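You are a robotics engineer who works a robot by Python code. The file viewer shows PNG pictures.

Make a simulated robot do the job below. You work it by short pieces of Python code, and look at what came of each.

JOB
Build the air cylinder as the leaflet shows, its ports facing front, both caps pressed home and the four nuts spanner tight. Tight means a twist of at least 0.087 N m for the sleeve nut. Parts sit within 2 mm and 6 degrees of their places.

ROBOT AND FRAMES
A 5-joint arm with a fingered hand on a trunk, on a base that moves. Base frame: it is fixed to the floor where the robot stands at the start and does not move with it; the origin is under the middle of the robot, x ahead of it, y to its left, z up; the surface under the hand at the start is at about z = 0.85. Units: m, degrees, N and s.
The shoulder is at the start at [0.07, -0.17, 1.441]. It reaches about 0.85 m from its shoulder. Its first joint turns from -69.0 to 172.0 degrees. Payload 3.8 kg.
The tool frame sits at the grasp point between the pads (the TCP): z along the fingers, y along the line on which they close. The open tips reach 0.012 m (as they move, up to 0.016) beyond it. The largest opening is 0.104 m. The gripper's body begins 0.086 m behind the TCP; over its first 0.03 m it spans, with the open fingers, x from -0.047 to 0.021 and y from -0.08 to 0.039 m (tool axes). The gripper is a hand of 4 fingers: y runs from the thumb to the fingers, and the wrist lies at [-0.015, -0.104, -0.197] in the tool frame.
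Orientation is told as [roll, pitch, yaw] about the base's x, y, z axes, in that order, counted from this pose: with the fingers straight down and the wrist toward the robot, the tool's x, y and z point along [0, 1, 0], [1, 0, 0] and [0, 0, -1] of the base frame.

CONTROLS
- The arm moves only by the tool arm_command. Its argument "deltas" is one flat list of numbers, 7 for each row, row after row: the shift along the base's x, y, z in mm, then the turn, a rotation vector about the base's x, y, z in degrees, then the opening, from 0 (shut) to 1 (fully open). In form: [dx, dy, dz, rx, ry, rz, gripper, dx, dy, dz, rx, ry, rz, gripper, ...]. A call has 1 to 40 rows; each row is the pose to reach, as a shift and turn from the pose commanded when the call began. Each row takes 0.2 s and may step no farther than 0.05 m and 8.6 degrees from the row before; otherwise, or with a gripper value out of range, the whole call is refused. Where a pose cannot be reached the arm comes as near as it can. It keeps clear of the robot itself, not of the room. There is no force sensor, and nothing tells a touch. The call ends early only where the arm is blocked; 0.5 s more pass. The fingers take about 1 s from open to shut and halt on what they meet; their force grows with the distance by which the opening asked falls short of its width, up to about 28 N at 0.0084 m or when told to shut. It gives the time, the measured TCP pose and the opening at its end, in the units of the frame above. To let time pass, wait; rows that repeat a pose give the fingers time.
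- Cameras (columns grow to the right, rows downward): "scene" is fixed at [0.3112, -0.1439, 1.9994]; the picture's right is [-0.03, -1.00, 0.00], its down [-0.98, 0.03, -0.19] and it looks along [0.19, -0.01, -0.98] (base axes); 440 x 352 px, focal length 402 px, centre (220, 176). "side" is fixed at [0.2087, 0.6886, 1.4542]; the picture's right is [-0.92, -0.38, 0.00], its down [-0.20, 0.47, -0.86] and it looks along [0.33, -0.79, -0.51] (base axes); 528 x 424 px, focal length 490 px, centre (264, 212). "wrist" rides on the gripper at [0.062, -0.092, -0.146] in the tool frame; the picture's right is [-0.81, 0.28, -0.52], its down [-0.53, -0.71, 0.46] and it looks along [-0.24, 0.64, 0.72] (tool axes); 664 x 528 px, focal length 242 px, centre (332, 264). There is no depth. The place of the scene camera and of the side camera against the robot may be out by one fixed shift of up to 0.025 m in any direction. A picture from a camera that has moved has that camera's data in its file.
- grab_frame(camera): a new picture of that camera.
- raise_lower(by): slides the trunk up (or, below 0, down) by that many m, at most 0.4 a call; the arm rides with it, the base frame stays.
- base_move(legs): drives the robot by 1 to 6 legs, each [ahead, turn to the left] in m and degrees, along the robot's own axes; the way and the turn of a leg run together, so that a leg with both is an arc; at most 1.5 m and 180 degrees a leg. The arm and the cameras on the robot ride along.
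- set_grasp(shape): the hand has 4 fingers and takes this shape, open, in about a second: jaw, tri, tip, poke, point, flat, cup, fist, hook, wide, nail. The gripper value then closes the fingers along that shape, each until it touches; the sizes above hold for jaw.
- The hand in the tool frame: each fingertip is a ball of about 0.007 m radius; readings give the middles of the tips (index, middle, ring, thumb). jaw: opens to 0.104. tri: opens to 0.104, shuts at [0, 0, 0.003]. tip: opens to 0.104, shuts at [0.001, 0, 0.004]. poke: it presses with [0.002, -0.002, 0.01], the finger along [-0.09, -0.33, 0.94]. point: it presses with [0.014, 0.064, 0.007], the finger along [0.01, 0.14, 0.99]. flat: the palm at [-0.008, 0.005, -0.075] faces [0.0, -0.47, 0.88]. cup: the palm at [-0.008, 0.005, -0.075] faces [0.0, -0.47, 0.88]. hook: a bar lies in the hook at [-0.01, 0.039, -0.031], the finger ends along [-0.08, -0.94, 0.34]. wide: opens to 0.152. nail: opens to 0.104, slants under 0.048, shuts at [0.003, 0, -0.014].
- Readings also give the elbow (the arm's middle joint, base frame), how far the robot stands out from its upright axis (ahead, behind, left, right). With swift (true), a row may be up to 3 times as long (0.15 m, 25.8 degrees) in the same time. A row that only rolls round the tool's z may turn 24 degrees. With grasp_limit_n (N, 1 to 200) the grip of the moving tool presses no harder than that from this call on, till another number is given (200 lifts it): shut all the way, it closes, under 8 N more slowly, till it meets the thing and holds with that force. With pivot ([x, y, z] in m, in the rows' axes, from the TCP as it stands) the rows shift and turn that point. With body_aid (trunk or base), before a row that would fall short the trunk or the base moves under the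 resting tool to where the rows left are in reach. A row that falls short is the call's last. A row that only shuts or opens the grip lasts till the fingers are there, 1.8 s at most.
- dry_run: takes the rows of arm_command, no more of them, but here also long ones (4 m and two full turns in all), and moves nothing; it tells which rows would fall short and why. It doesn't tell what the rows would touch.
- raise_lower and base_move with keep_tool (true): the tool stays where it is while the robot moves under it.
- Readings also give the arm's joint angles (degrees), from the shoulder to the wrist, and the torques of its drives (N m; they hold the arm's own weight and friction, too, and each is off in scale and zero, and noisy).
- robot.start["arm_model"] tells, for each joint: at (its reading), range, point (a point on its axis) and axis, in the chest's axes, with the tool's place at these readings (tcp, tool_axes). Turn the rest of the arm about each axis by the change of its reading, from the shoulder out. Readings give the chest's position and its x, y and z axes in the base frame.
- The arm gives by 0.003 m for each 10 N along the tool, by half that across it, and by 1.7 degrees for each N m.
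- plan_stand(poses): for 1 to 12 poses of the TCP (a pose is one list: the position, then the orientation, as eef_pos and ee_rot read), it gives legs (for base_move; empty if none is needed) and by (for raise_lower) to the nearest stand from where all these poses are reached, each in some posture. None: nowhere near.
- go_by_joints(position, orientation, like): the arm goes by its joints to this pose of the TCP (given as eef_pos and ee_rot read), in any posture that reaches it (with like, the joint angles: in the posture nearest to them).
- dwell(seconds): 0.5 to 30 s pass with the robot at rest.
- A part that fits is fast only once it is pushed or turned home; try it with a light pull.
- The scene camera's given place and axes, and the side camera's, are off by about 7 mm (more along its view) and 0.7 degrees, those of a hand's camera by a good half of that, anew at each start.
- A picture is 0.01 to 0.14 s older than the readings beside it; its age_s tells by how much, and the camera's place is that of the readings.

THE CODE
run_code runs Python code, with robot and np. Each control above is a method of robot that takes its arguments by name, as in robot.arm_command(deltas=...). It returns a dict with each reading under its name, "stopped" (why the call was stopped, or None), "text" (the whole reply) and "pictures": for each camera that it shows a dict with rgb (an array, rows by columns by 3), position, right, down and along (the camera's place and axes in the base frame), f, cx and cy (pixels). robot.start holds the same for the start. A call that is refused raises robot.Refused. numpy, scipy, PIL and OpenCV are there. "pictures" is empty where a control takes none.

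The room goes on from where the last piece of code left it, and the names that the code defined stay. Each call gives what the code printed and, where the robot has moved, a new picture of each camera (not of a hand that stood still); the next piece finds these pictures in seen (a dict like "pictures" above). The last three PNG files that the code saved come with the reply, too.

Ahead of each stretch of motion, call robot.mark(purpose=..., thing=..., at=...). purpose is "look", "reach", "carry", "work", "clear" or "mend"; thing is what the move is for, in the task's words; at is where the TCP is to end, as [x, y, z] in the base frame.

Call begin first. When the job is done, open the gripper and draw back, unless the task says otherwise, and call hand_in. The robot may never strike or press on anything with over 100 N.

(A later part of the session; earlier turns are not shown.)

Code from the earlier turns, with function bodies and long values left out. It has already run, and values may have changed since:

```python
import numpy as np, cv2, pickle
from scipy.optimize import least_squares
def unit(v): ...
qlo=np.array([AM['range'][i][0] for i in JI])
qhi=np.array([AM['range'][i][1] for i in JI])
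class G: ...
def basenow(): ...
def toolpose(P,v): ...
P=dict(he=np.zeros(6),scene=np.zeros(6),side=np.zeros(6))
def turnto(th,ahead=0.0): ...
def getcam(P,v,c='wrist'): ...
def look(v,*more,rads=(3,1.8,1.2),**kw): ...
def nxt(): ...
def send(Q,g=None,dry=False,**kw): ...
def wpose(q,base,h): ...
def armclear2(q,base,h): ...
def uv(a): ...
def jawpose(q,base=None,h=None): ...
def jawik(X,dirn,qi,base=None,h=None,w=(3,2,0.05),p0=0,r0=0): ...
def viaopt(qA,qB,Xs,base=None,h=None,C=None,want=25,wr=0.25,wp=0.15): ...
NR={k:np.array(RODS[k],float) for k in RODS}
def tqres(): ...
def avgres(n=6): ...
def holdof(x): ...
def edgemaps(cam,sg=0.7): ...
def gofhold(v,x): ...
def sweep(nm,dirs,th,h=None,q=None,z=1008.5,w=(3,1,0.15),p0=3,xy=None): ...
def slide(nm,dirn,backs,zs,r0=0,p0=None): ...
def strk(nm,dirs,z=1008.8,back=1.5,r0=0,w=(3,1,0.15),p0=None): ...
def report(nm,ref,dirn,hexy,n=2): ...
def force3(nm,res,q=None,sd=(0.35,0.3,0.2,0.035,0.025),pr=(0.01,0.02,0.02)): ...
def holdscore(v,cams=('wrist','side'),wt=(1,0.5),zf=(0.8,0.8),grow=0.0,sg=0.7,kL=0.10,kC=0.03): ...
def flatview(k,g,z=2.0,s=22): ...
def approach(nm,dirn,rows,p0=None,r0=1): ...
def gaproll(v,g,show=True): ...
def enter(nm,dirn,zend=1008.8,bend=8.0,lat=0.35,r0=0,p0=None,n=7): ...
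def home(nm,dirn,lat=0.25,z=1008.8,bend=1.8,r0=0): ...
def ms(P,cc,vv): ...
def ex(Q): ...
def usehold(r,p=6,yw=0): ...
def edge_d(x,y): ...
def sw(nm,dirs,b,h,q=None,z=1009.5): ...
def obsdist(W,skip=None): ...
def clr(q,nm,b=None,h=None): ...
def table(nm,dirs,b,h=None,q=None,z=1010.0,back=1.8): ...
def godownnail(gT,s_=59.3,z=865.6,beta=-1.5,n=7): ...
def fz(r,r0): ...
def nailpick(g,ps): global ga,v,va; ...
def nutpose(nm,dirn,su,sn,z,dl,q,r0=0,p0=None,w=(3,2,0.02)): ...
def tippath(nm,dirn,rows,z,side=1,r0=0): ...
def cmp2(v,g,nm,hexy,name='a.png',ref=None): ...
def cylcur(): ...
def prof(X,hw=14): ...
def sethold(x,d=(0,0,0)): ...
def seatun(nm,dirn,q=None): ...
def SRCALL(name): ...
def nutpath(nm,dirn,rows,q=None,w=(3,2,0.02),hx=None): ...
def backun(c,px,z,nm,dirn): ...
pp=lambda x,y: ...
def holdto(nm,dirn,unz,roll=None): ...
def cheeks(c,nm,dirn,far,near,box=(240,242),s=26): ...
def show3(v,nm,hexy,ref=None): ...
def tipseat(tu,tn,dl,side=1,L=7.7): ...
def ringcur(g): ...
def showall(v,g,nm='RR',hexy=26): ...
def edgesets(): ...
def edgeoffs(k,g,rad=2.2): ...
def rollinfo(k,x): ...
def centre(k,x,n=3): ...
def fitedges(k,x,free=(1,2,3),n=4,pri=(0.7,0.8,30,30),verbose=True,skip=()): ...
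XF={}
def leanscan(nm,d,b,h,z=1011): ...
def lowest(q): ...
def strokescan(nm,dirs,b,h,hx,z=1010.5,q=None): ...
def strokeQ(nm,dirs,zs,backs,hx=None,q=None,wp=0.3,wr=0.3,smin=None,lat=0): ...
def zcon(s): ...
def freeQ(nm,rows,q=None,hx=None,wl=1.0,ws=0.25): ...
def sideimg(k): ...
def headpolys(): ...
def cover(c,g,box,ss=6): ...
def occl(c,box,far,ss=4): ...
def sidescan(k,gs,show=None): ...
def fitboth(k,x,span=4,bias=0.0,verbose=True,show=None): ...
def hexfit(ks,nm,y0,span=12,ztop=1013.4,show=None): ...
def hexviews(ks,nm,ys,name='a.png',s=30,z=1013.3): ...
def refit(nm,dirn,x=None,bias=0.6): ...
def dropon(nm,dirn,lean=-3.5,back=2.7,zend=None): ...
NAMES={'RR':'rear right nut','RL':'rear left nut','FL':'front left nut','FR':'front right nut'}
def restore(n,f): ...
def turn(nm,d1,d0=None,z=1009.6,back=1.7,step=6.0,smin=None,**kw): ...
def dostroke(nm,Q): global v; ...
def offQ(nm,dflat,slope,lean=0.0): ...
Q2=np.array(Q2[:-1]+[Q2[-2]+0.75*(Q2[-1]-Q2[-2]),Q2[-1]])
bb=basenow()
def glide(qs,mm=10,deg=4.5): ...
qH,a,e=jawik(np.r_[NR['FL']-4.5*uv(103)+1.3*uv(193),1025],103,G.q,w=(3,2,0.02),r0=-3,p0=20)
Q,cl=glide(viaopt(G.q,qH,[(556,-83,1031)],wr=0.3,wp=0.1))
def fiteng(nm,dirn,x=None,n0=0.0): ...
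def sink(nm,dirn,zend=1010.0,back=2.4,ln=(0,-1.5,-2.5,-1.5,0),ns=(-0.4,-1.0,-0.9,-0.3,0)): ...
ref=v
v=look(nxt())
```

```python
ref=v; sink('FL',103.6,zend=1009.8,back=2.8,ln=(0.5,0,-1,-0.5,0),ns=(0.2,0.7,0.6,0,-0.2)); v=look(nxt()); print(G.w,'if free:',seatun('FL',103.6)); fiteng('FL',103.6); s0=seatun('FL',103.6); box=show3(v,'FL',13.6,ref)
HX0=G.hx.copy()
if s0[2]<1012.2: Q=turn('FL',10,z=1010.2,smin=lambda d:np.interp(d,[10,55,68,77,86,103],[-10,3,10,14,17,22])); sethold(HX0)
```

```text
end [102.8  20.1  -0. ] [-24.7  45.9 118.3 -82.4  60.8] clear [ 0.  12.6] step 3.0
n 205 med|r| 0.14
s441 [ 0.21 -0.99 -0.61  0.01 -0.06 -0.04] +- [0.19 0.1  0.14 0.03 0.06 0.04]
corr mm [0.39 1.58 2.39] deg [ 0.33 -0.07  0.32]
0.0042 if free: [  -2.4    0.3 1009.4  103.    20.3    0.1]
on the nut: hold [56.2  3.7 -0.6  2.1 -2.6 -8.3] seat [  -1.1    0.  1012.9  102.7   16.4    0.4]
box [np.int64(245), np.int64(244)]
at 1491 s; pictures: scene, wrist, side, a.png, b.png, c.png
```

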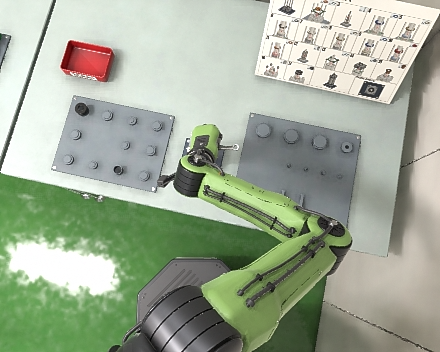

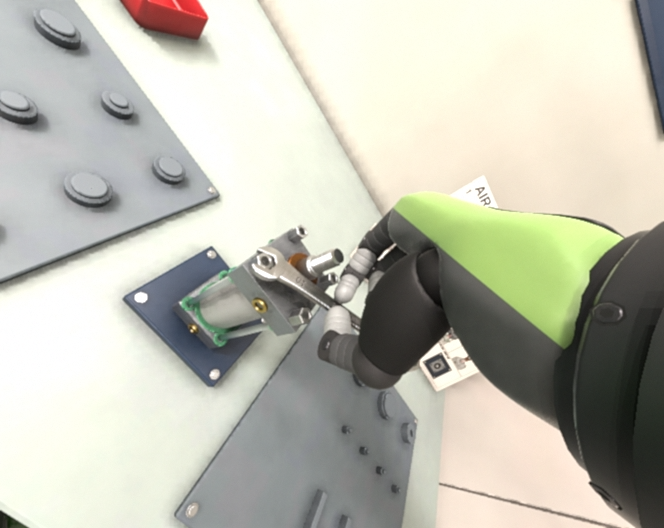

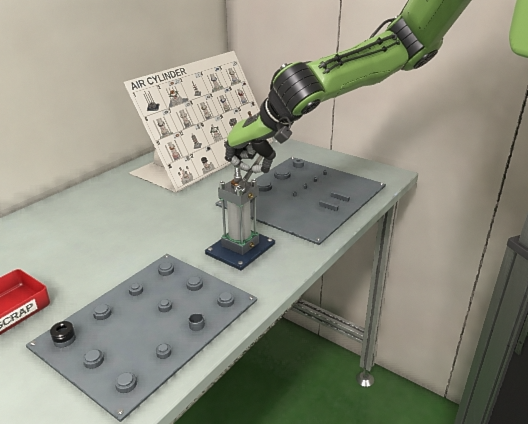

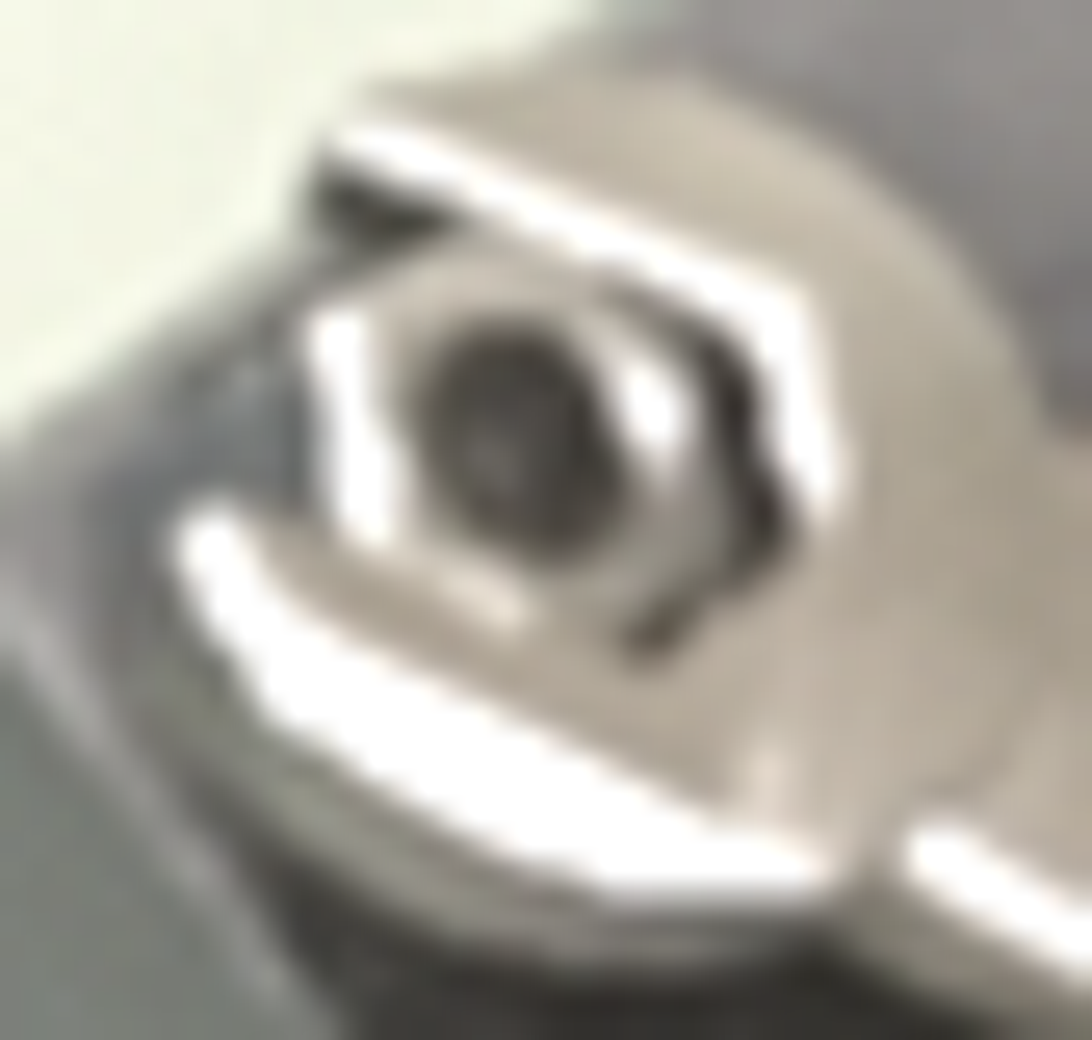

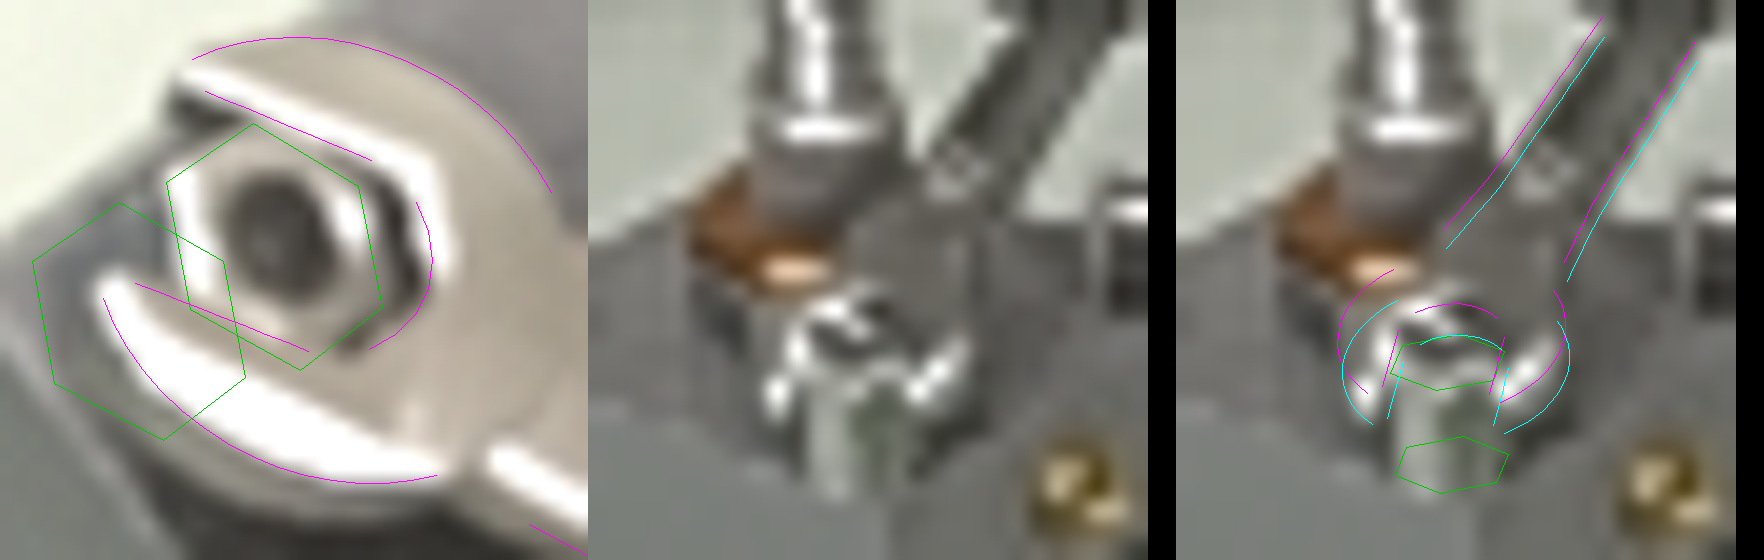

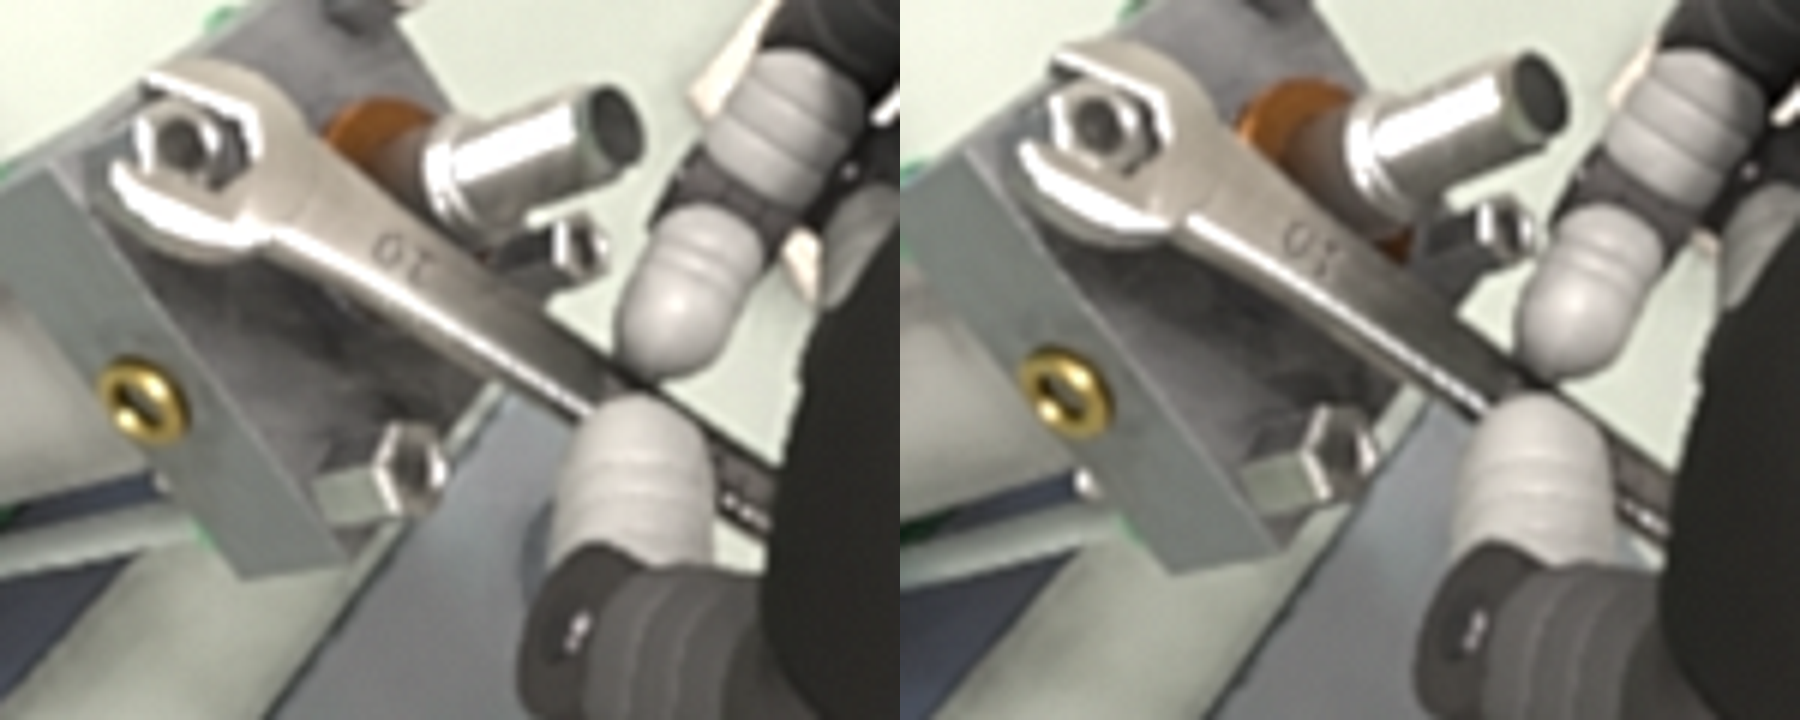

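```python
def strokeQ(nm,dirs,zs,backs,hx=None,q=None,wp=0.3,wr=0.3,smin=None,lat=0,pit=None):
    """lean held at 0 by the nut; roll and pitch in the pinch give as little as they can"""
    hx=G.hx.copy() if hx is None else np.array(hx,float); y=np.r_[G.q if q is None else q,hx[2],hx[3]]; Q=[];o=[]; n=len(dirs); zs,backs,lat=[np.broadcast_to(a,n) for a in (zs,backs,lat)]; sm=np.broadcast_to(6 if smin is None else smin,n); ws=0.1 if smin is None else 1.5
    pits=np.full(n,hx[2]) if pit is None else hx[2]+np.clip(np.arange(n)/4,0,1)*(pit-hx[2])
    for d,z,bk,la,s_,pt_ in zip(dirs,zs,backs,lat,sm,pits):
        yp=y.copy()
        def f(y):
            h_=hx.copy(); h_[2:4]=y[5:]; sethold(h_); c,a=jawpose(y[:5]); return np.r_[10*(c-np.r_[NR[nm]-bk*uv(d)+la*uv(d+90),z]),3*(a[0]-d),3*a[2],wp*(y[5]-pt_),wr*(y[6]-hx[3]),ws*min(a[1]-s_,0),0.02*(y[:5]-yp[:5])]
        y=least_squares(f,np.r_[np.clip(y[:5],qlo+2.1,qhi-2.1),y[5:]],bounds=(np.r_[qlo+2,-30,-30],np.r_[qhi-2,30,40]),max_nfev=40).x; r=f(y); c=clr(y[:5],nm); Q.append(y[:5].copy())
        o.append('%d:s%+.0f p%+.0f r%+.0f[%.0f,%.0f]%s'%(d,jawpose(y[:5])[1][1],y[5],y[6],c[0],c[1],'' if np.abs(r[:5]).max()<1.5 else '!'))
    Q=np.array(Q); print(' '.join(o),'qe',y[:5].round(),'step',np.abs(np.diff(np.r_[[G.q],Q],axis=0)).max().round(1),'self',int(min(armclear2(q_,basenow(),G.h)[0] for q_ in Q))); return Q
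SMFL=lambda d:np.interp(d,[10,40,55,68,77,86,103],[-8,3,4,9,13,15,15])
sethold(HX0); Q=turn('FL',10,z=1011.8,back=1.6,smin=SMFL,pit=4.5); ref=v
dostroke('FL',Q); box=show3(v,'FL',10-86,ref)
```

```text
101:s+16 p-1 r+2[2,12] 99:s+16 p+1 r+2[1,12] 93:s+15 p+2 r+2[2,12] 87:s+15 p+4 r+3[3,13] 81:s+14 p+5 r+3[4,11] 75:s+12 p+5 r+3[5,10] 69:s+10 p+5 r+3[5,8] 64:s+7 p+5 r+4[5,8] 58:s+5 p+4 r+4[6,7] 52:s+4 p+4 r+5[6,8] 46:s+3 p+4 r+6[7,11] 40:s+3 p+4 r+6[7,14] 34:s+1 p+3 r+7[7,17] 28:s-1 p+4 r+8[7,21] 22:s-3 p+5 r+9[7,24] 17:s-6 p+4 r+11[7,28] 11:s-8 p+4 r+12[6,31] 10:s-8 p+4 r+13[6,32] qe [ -12.   25.  116. -113.  142.] step 6.6 self 89
n 210 med|r| 0.09
s442 [-0.2  -1.29 -0.33 -0.17 -0.09 -0.06] +- [0.13 0.12 0.21 0.03 0.05 0.02]
corr mm [ 0.53 -1.15  2.96] deg [-0.04 -0.24  0.08]
[[ 1.7  -0.93  0.7   0.28 -0.13]
 [ 1.29 -0.45  1.03  0.28 -0.05]
 [ 0.97 -0.06  1.03  0.26 -0.  ]]
[  3.4   8.  -13.6   3.3 -12.  -15.3] 0.0047 model: [  -2.2   -2.9 1012.6    9.8   -8.2   -0.3]
twist 0.146 +- 0.020 | F tang 2.6 in -0.9 up 1.9 (+-[0.4 0.4 0.6]) left over [ 0.31  0.15 -0.08 -0.   -0.02]
box [np.int64(239), np.int64(251)]
at 1496 s; pictures: scene, wrist, side, a.png, b.png, c.png
```

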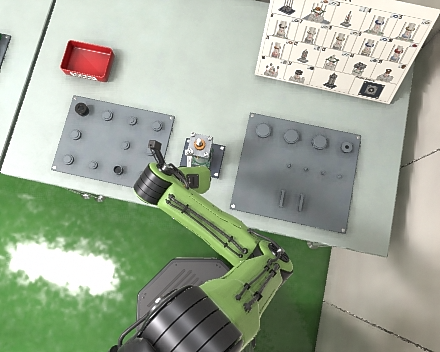

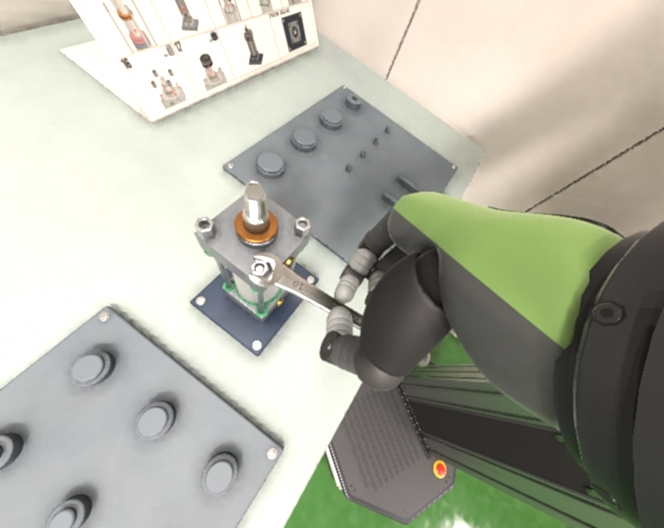

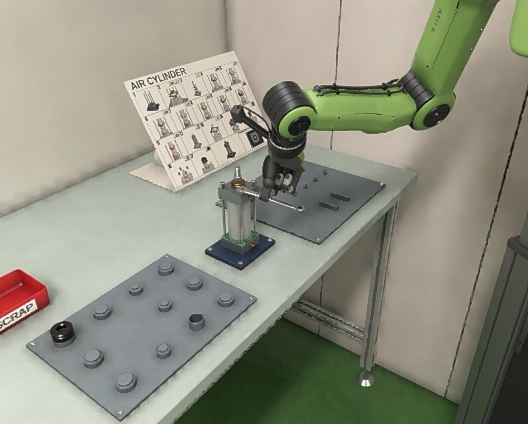

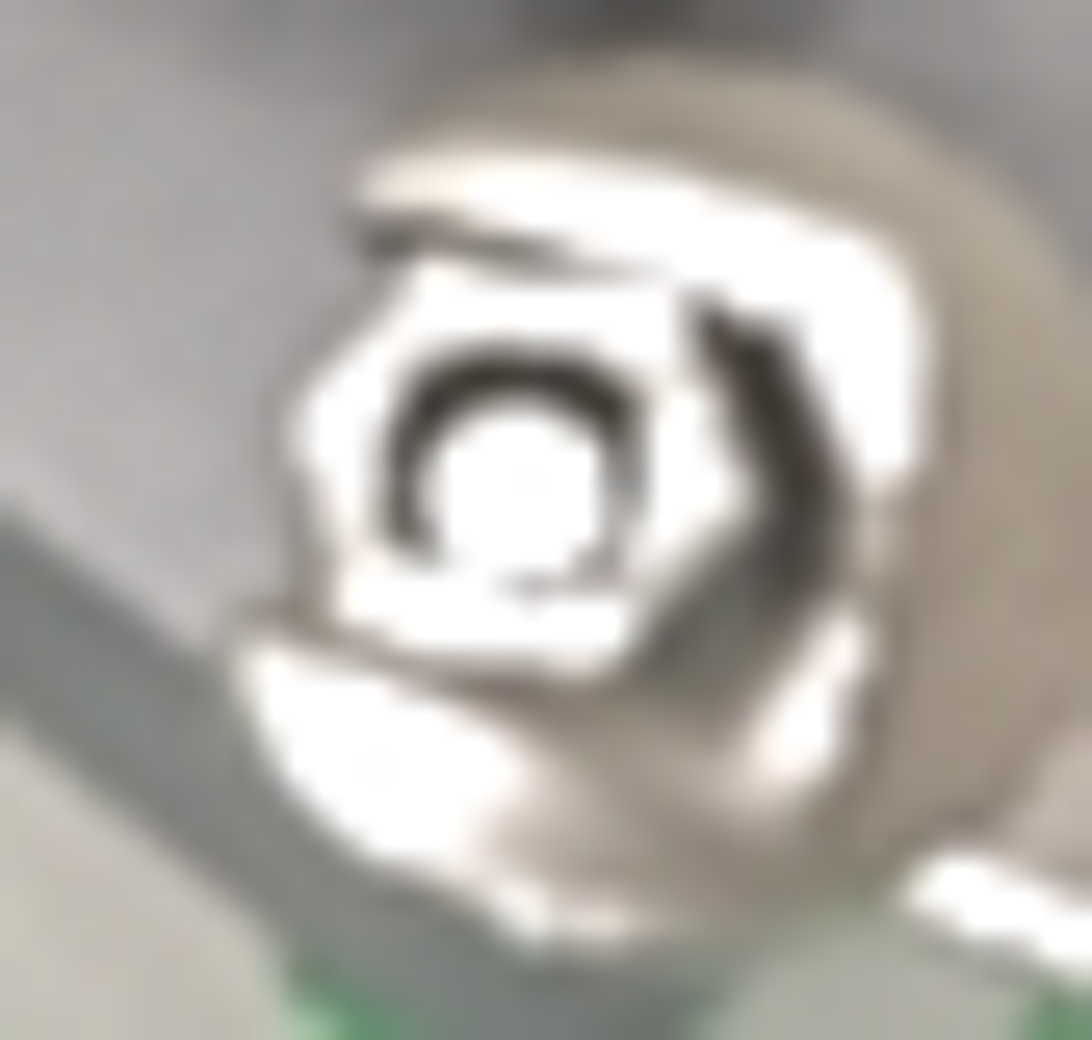

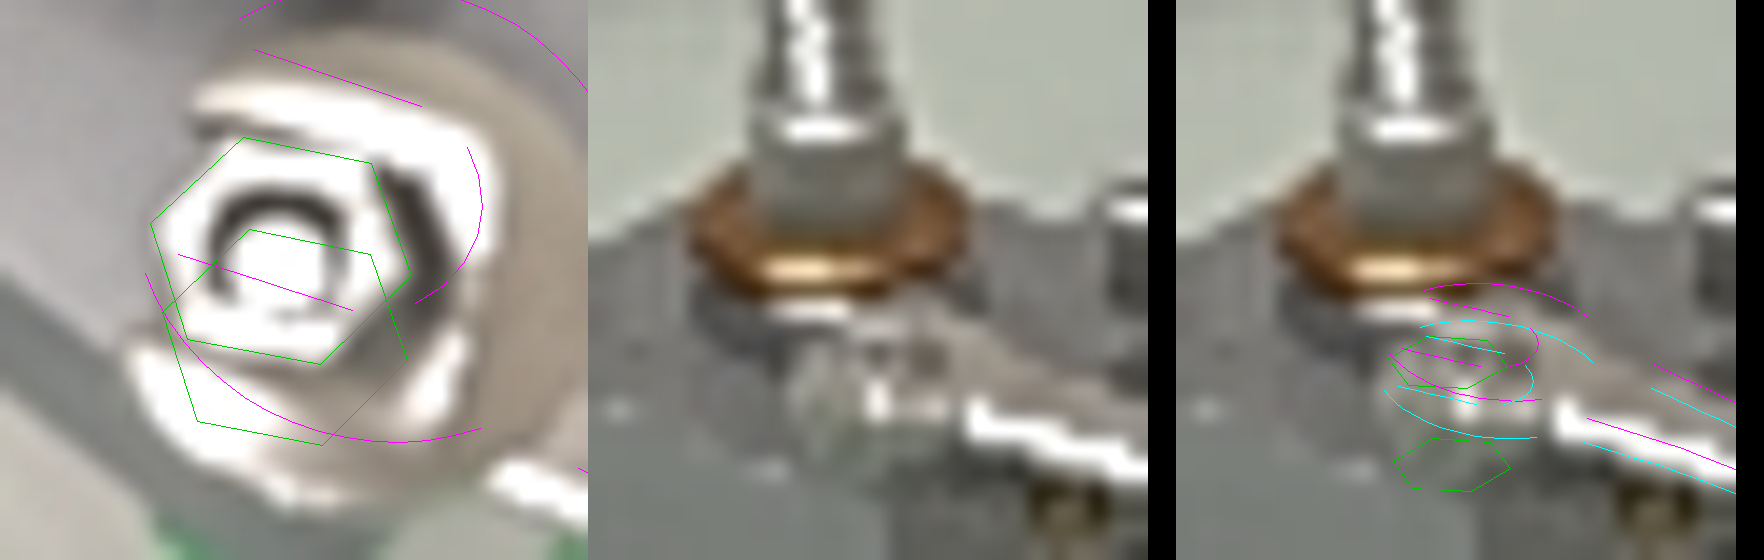

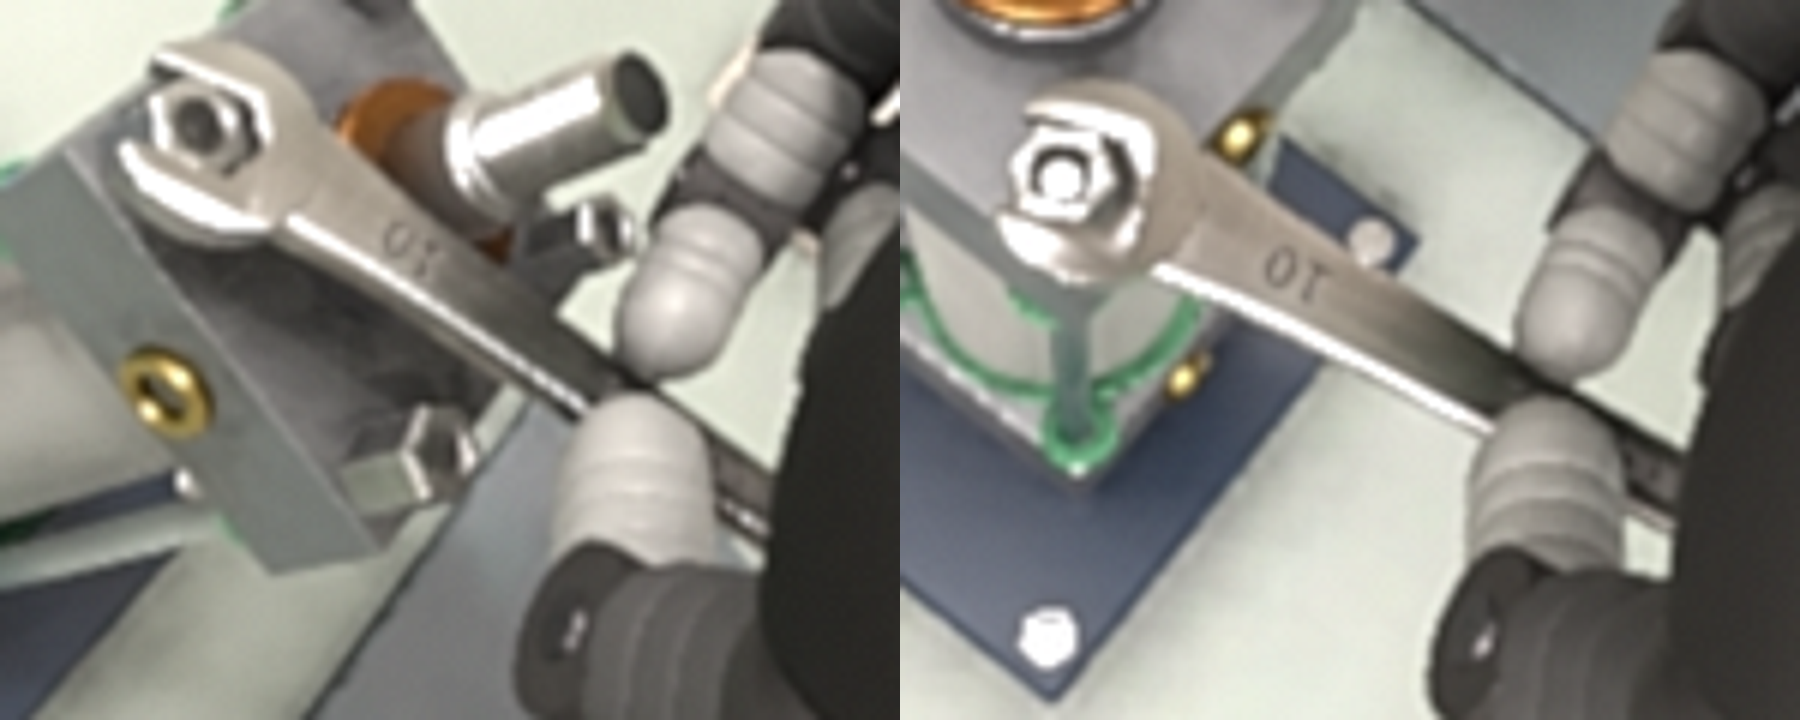

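```python
G.dp,G.dR=G.keep[0].copy(),G.keep[1].copy(); s0=seatun('FL',10); print(s0,G.hx)
Q=strokeQ('FL',[9,6.5,4,3],s0[2],-s0[0],lat=s0[1],smin=-9); ref=v
dostroke('FL',Q); box=show3(v,'FL',3-84,ref)
```

```text
[  -1.8   -0.  1011.8   10.    -8.1    0.1] [56.1795  3.6574  3.8372 12.5867 -2.6    -8.3   ]
9:s-8 p+4 r+13[6,33] 6:s-9 p+4 r+14[6,35] 4:s-9 p+4 r+15[6,37] 3:s-9 p+5 r+15[6,38] qe [ -11.   23.  115. -113.  149.] step 2.6 self 112
n 237 med|r| 0.09
s443 [-0.16  0.19 -0.09 -0.22  0.12  0.29] +- [0.13 0.11 0.2  0.03 0.04 0.02]
corr mm [ 0.3  -1.5   3.36] deg [-0.21 -0.06  0.63]
[[ 1.89 -0.41  1.29  0.33 -0.03]
 [ 2.14 -0.74  0.54  0.37 -0.07]
 [ 1.35 -0.61  1.02  0.32 -0.07]]
[  3.4   8.  -13.6   1.9 -11.6 -15.3] 0.0047 model: [  -2.1   -2.6 1012.9    3.3   -9.    -0.5]
twist 0.150 +- 0.018 | F tang 2.6 in -0.9 up 2.1 (+-[0.3 0.4 0.6]) left over [ 0.56 -0.02 -0.14 -0.01 -0.01]
box [np.int64(239), np.int64(252)]
at 1498 s; pictures: scene, wrist, side, a.png, b.png, c.png
```

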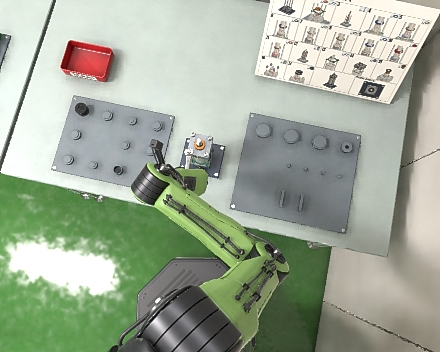

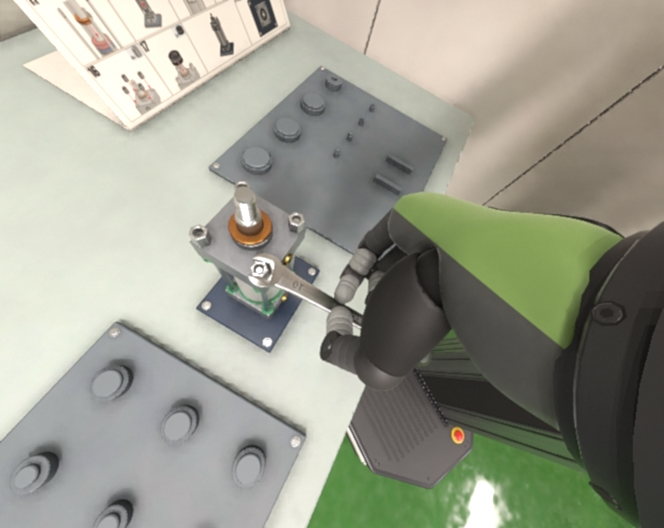

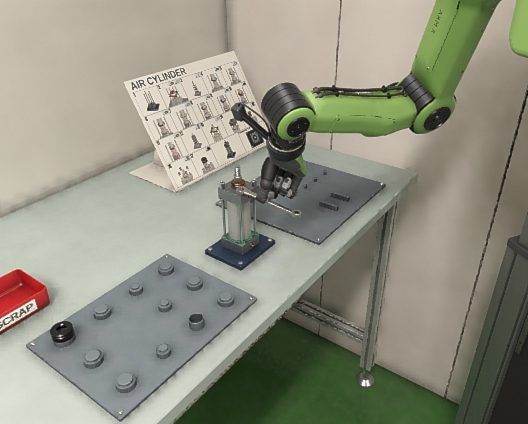

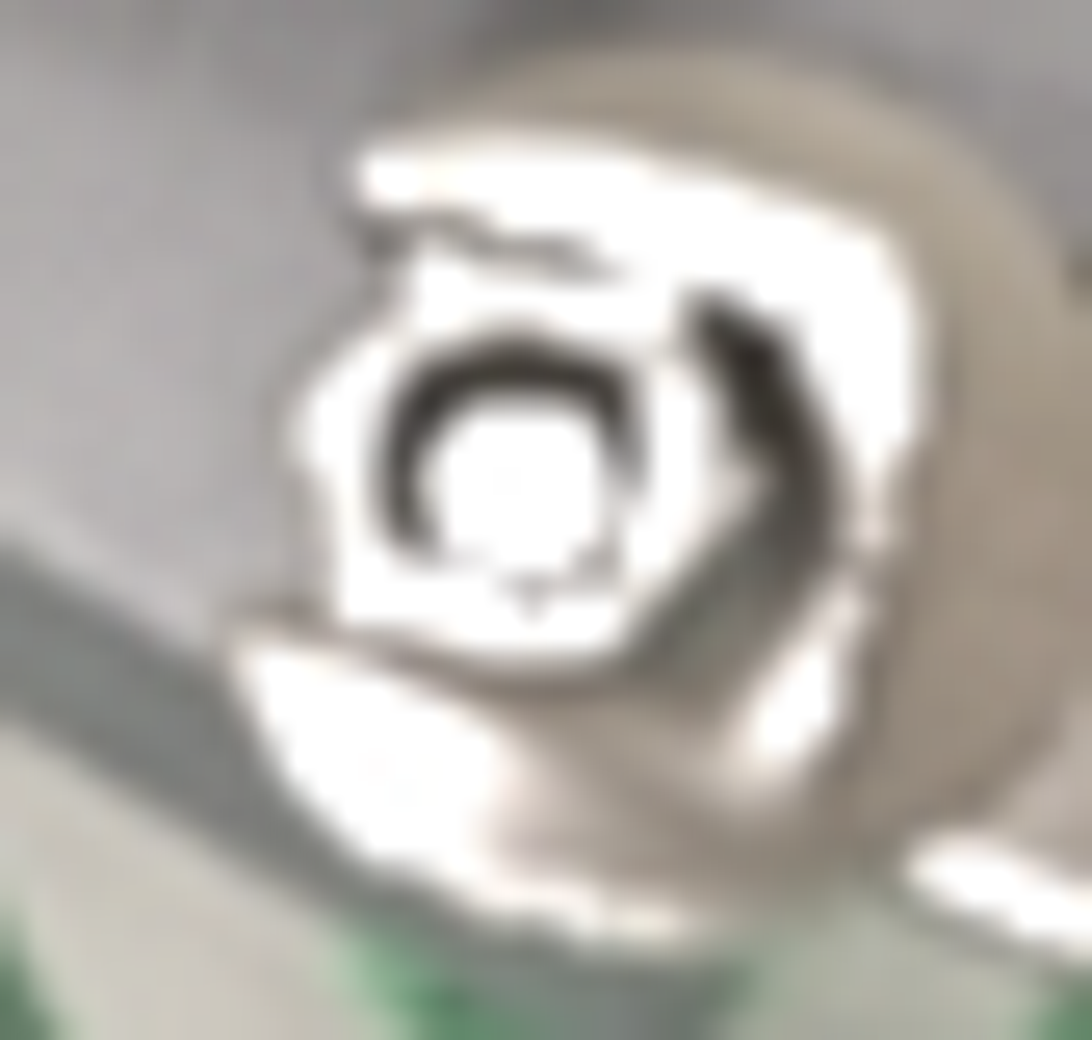

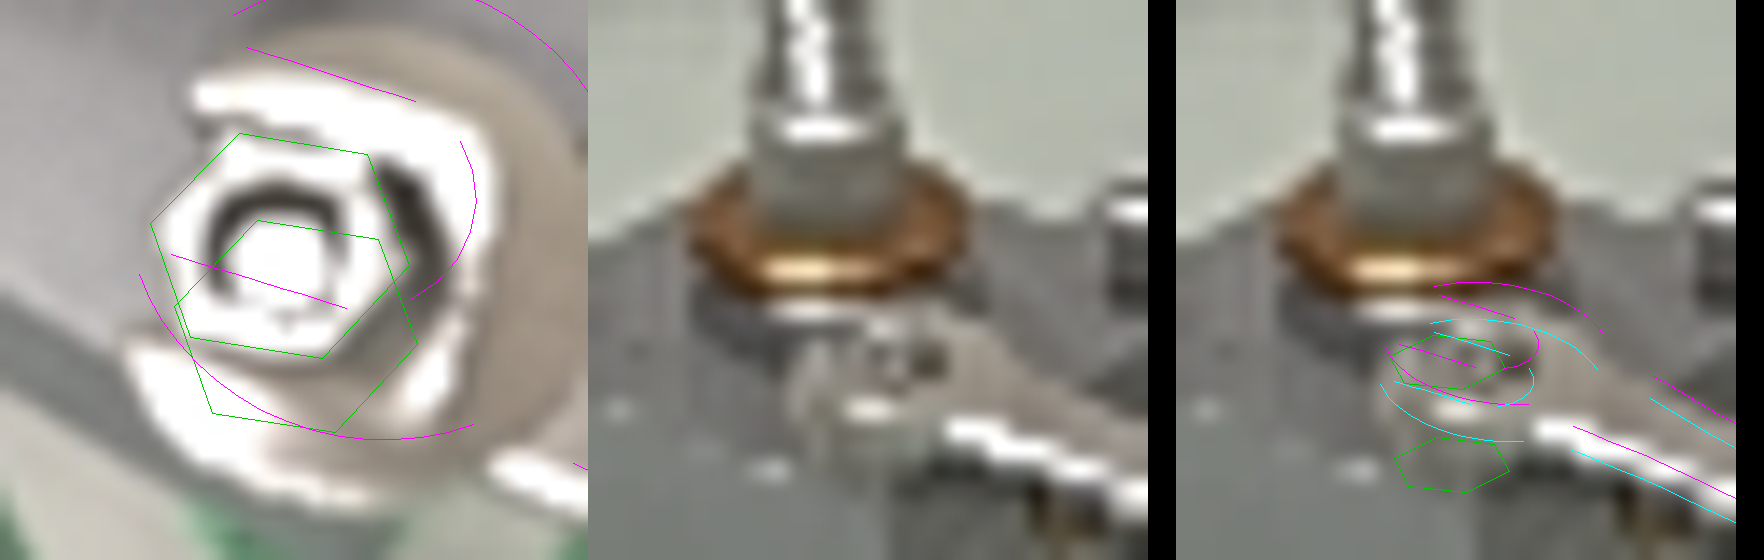

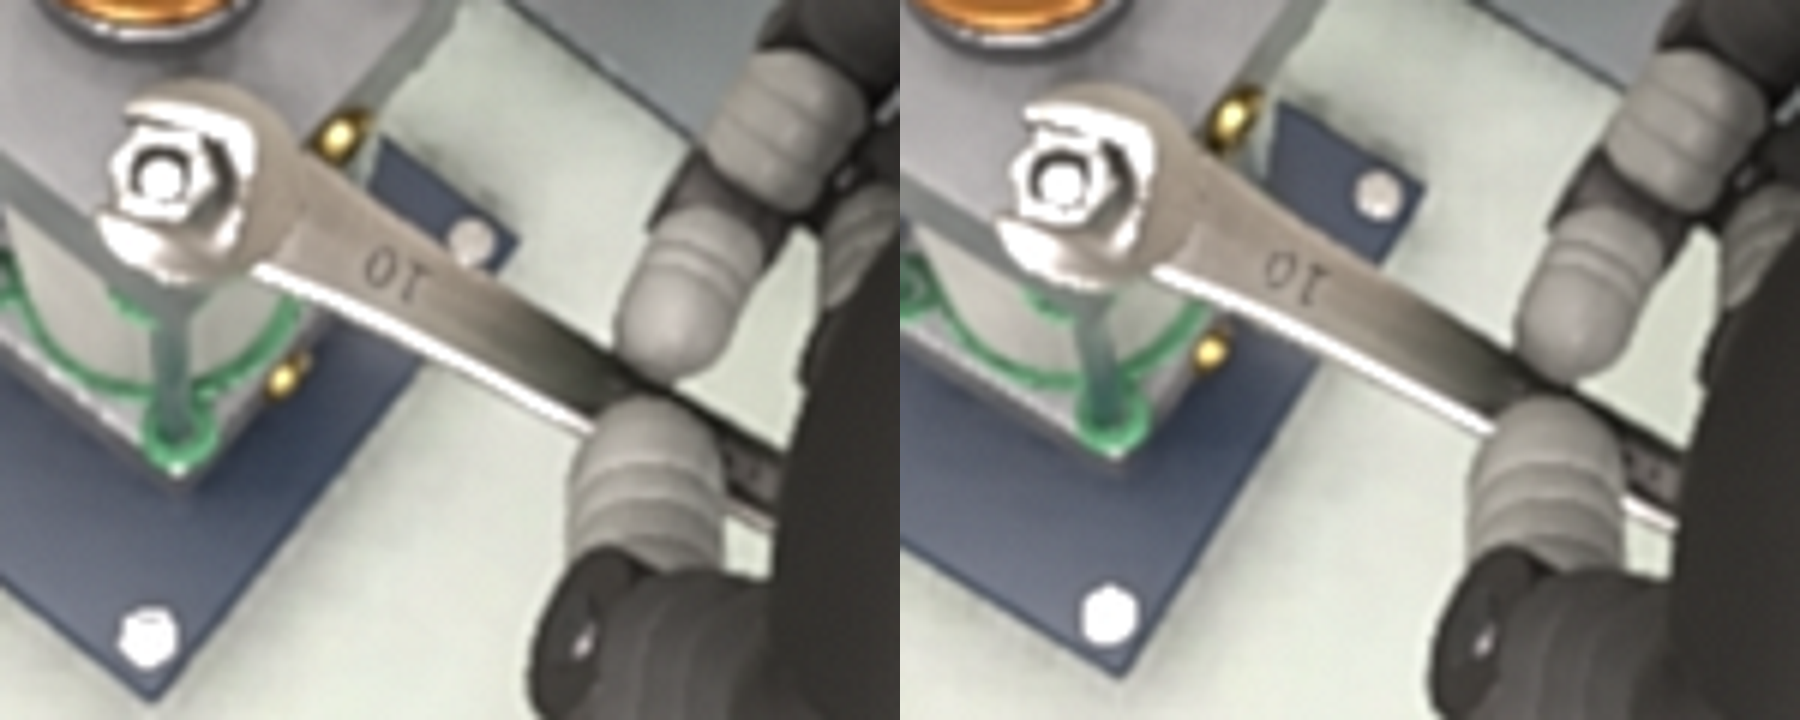

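```python
G.dp,G.dR=G.keep[0].copy(),G.keep[1].copy(); hx=G.hx.copy(); hx[3]=13.5; sethold(hx); print(seatun('FL',3))
Q1=offQ('FL',8.7,-8)
robot.mark(purpose='clear',thing='front left nut',at=list(wpose(Q1[-1],bb,G.h)[0]*1e-3)); send(Q1,0)
r=tqres(); v=look(nxt()); L=np.r_[[r],avgres(1)]; print(G.w,L.round(2),force3('FL',L.mean(0))); refit('FL',8.7); XF[v]=fitedges(v,np.r_[G.hx[0],4,G.hx[2:]],pri=(1,0.3,30,30)); box=show3(v,'FL',-82,'s443'); hexviews(['s436',v],'RL',(11,16),name='a.png')
```

```text
[  -1.9   -0.  1011.8    3.3   -9.5    1.6]
5:s-9 l+0.8[2,36] 8:s-8 l+0.1[2,34] 9:s-8 l+0.0[2,34] 9:s-8 l+0.0[1,37] 9:s-8 l+0.1[0,40] 9:s-7 l+0.2[1,43] 9:s-7 l+0.3[3,46] qe [ -14.   24.  118. -113.  144.] step 2.4
n 224 med|r| 0.09
s444 [ 0.44  0.21  0.03 -0.14 -0.07 -0.04] +- [0.14 0.12 0.21 0.03 0.05 0.02]
corr mm [0.42 0.06 3.23] deg [ 0.02 -0.24  0.12]
0.0045 [[ 1.28 -0.21 -0.14  0.06  0.01]
 [ 0.69 -0.1   0.46 -0.    0.08]] twist 0.003 +- 0.024 | F tang 0.0 in 0.2 up 1.1 (+-[0.3 0.4 0.6]) left over [ 0.62 -0.4  -0.15 -0.01  0.02]
hold [43.4  8.6 13.6 -8.  -2.6 -8.3] seat [ -27.1    0.1 1002.5    6.5   -4.    24.4]
s444 [44.   4.  15.1 -8.  -2.6 -8.3] res {'far out': '0:-1.26', 'far in': '2:-0.01', 'near out': '6:-0.09'} angles [11.  -3.6 23.6] [ 538.1  -69.1 1002.3]
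box [np.int64(219), np.int64(244)]
at 1501 s; pictures: scene, wrist, side, b.png, c.png, a.png
```

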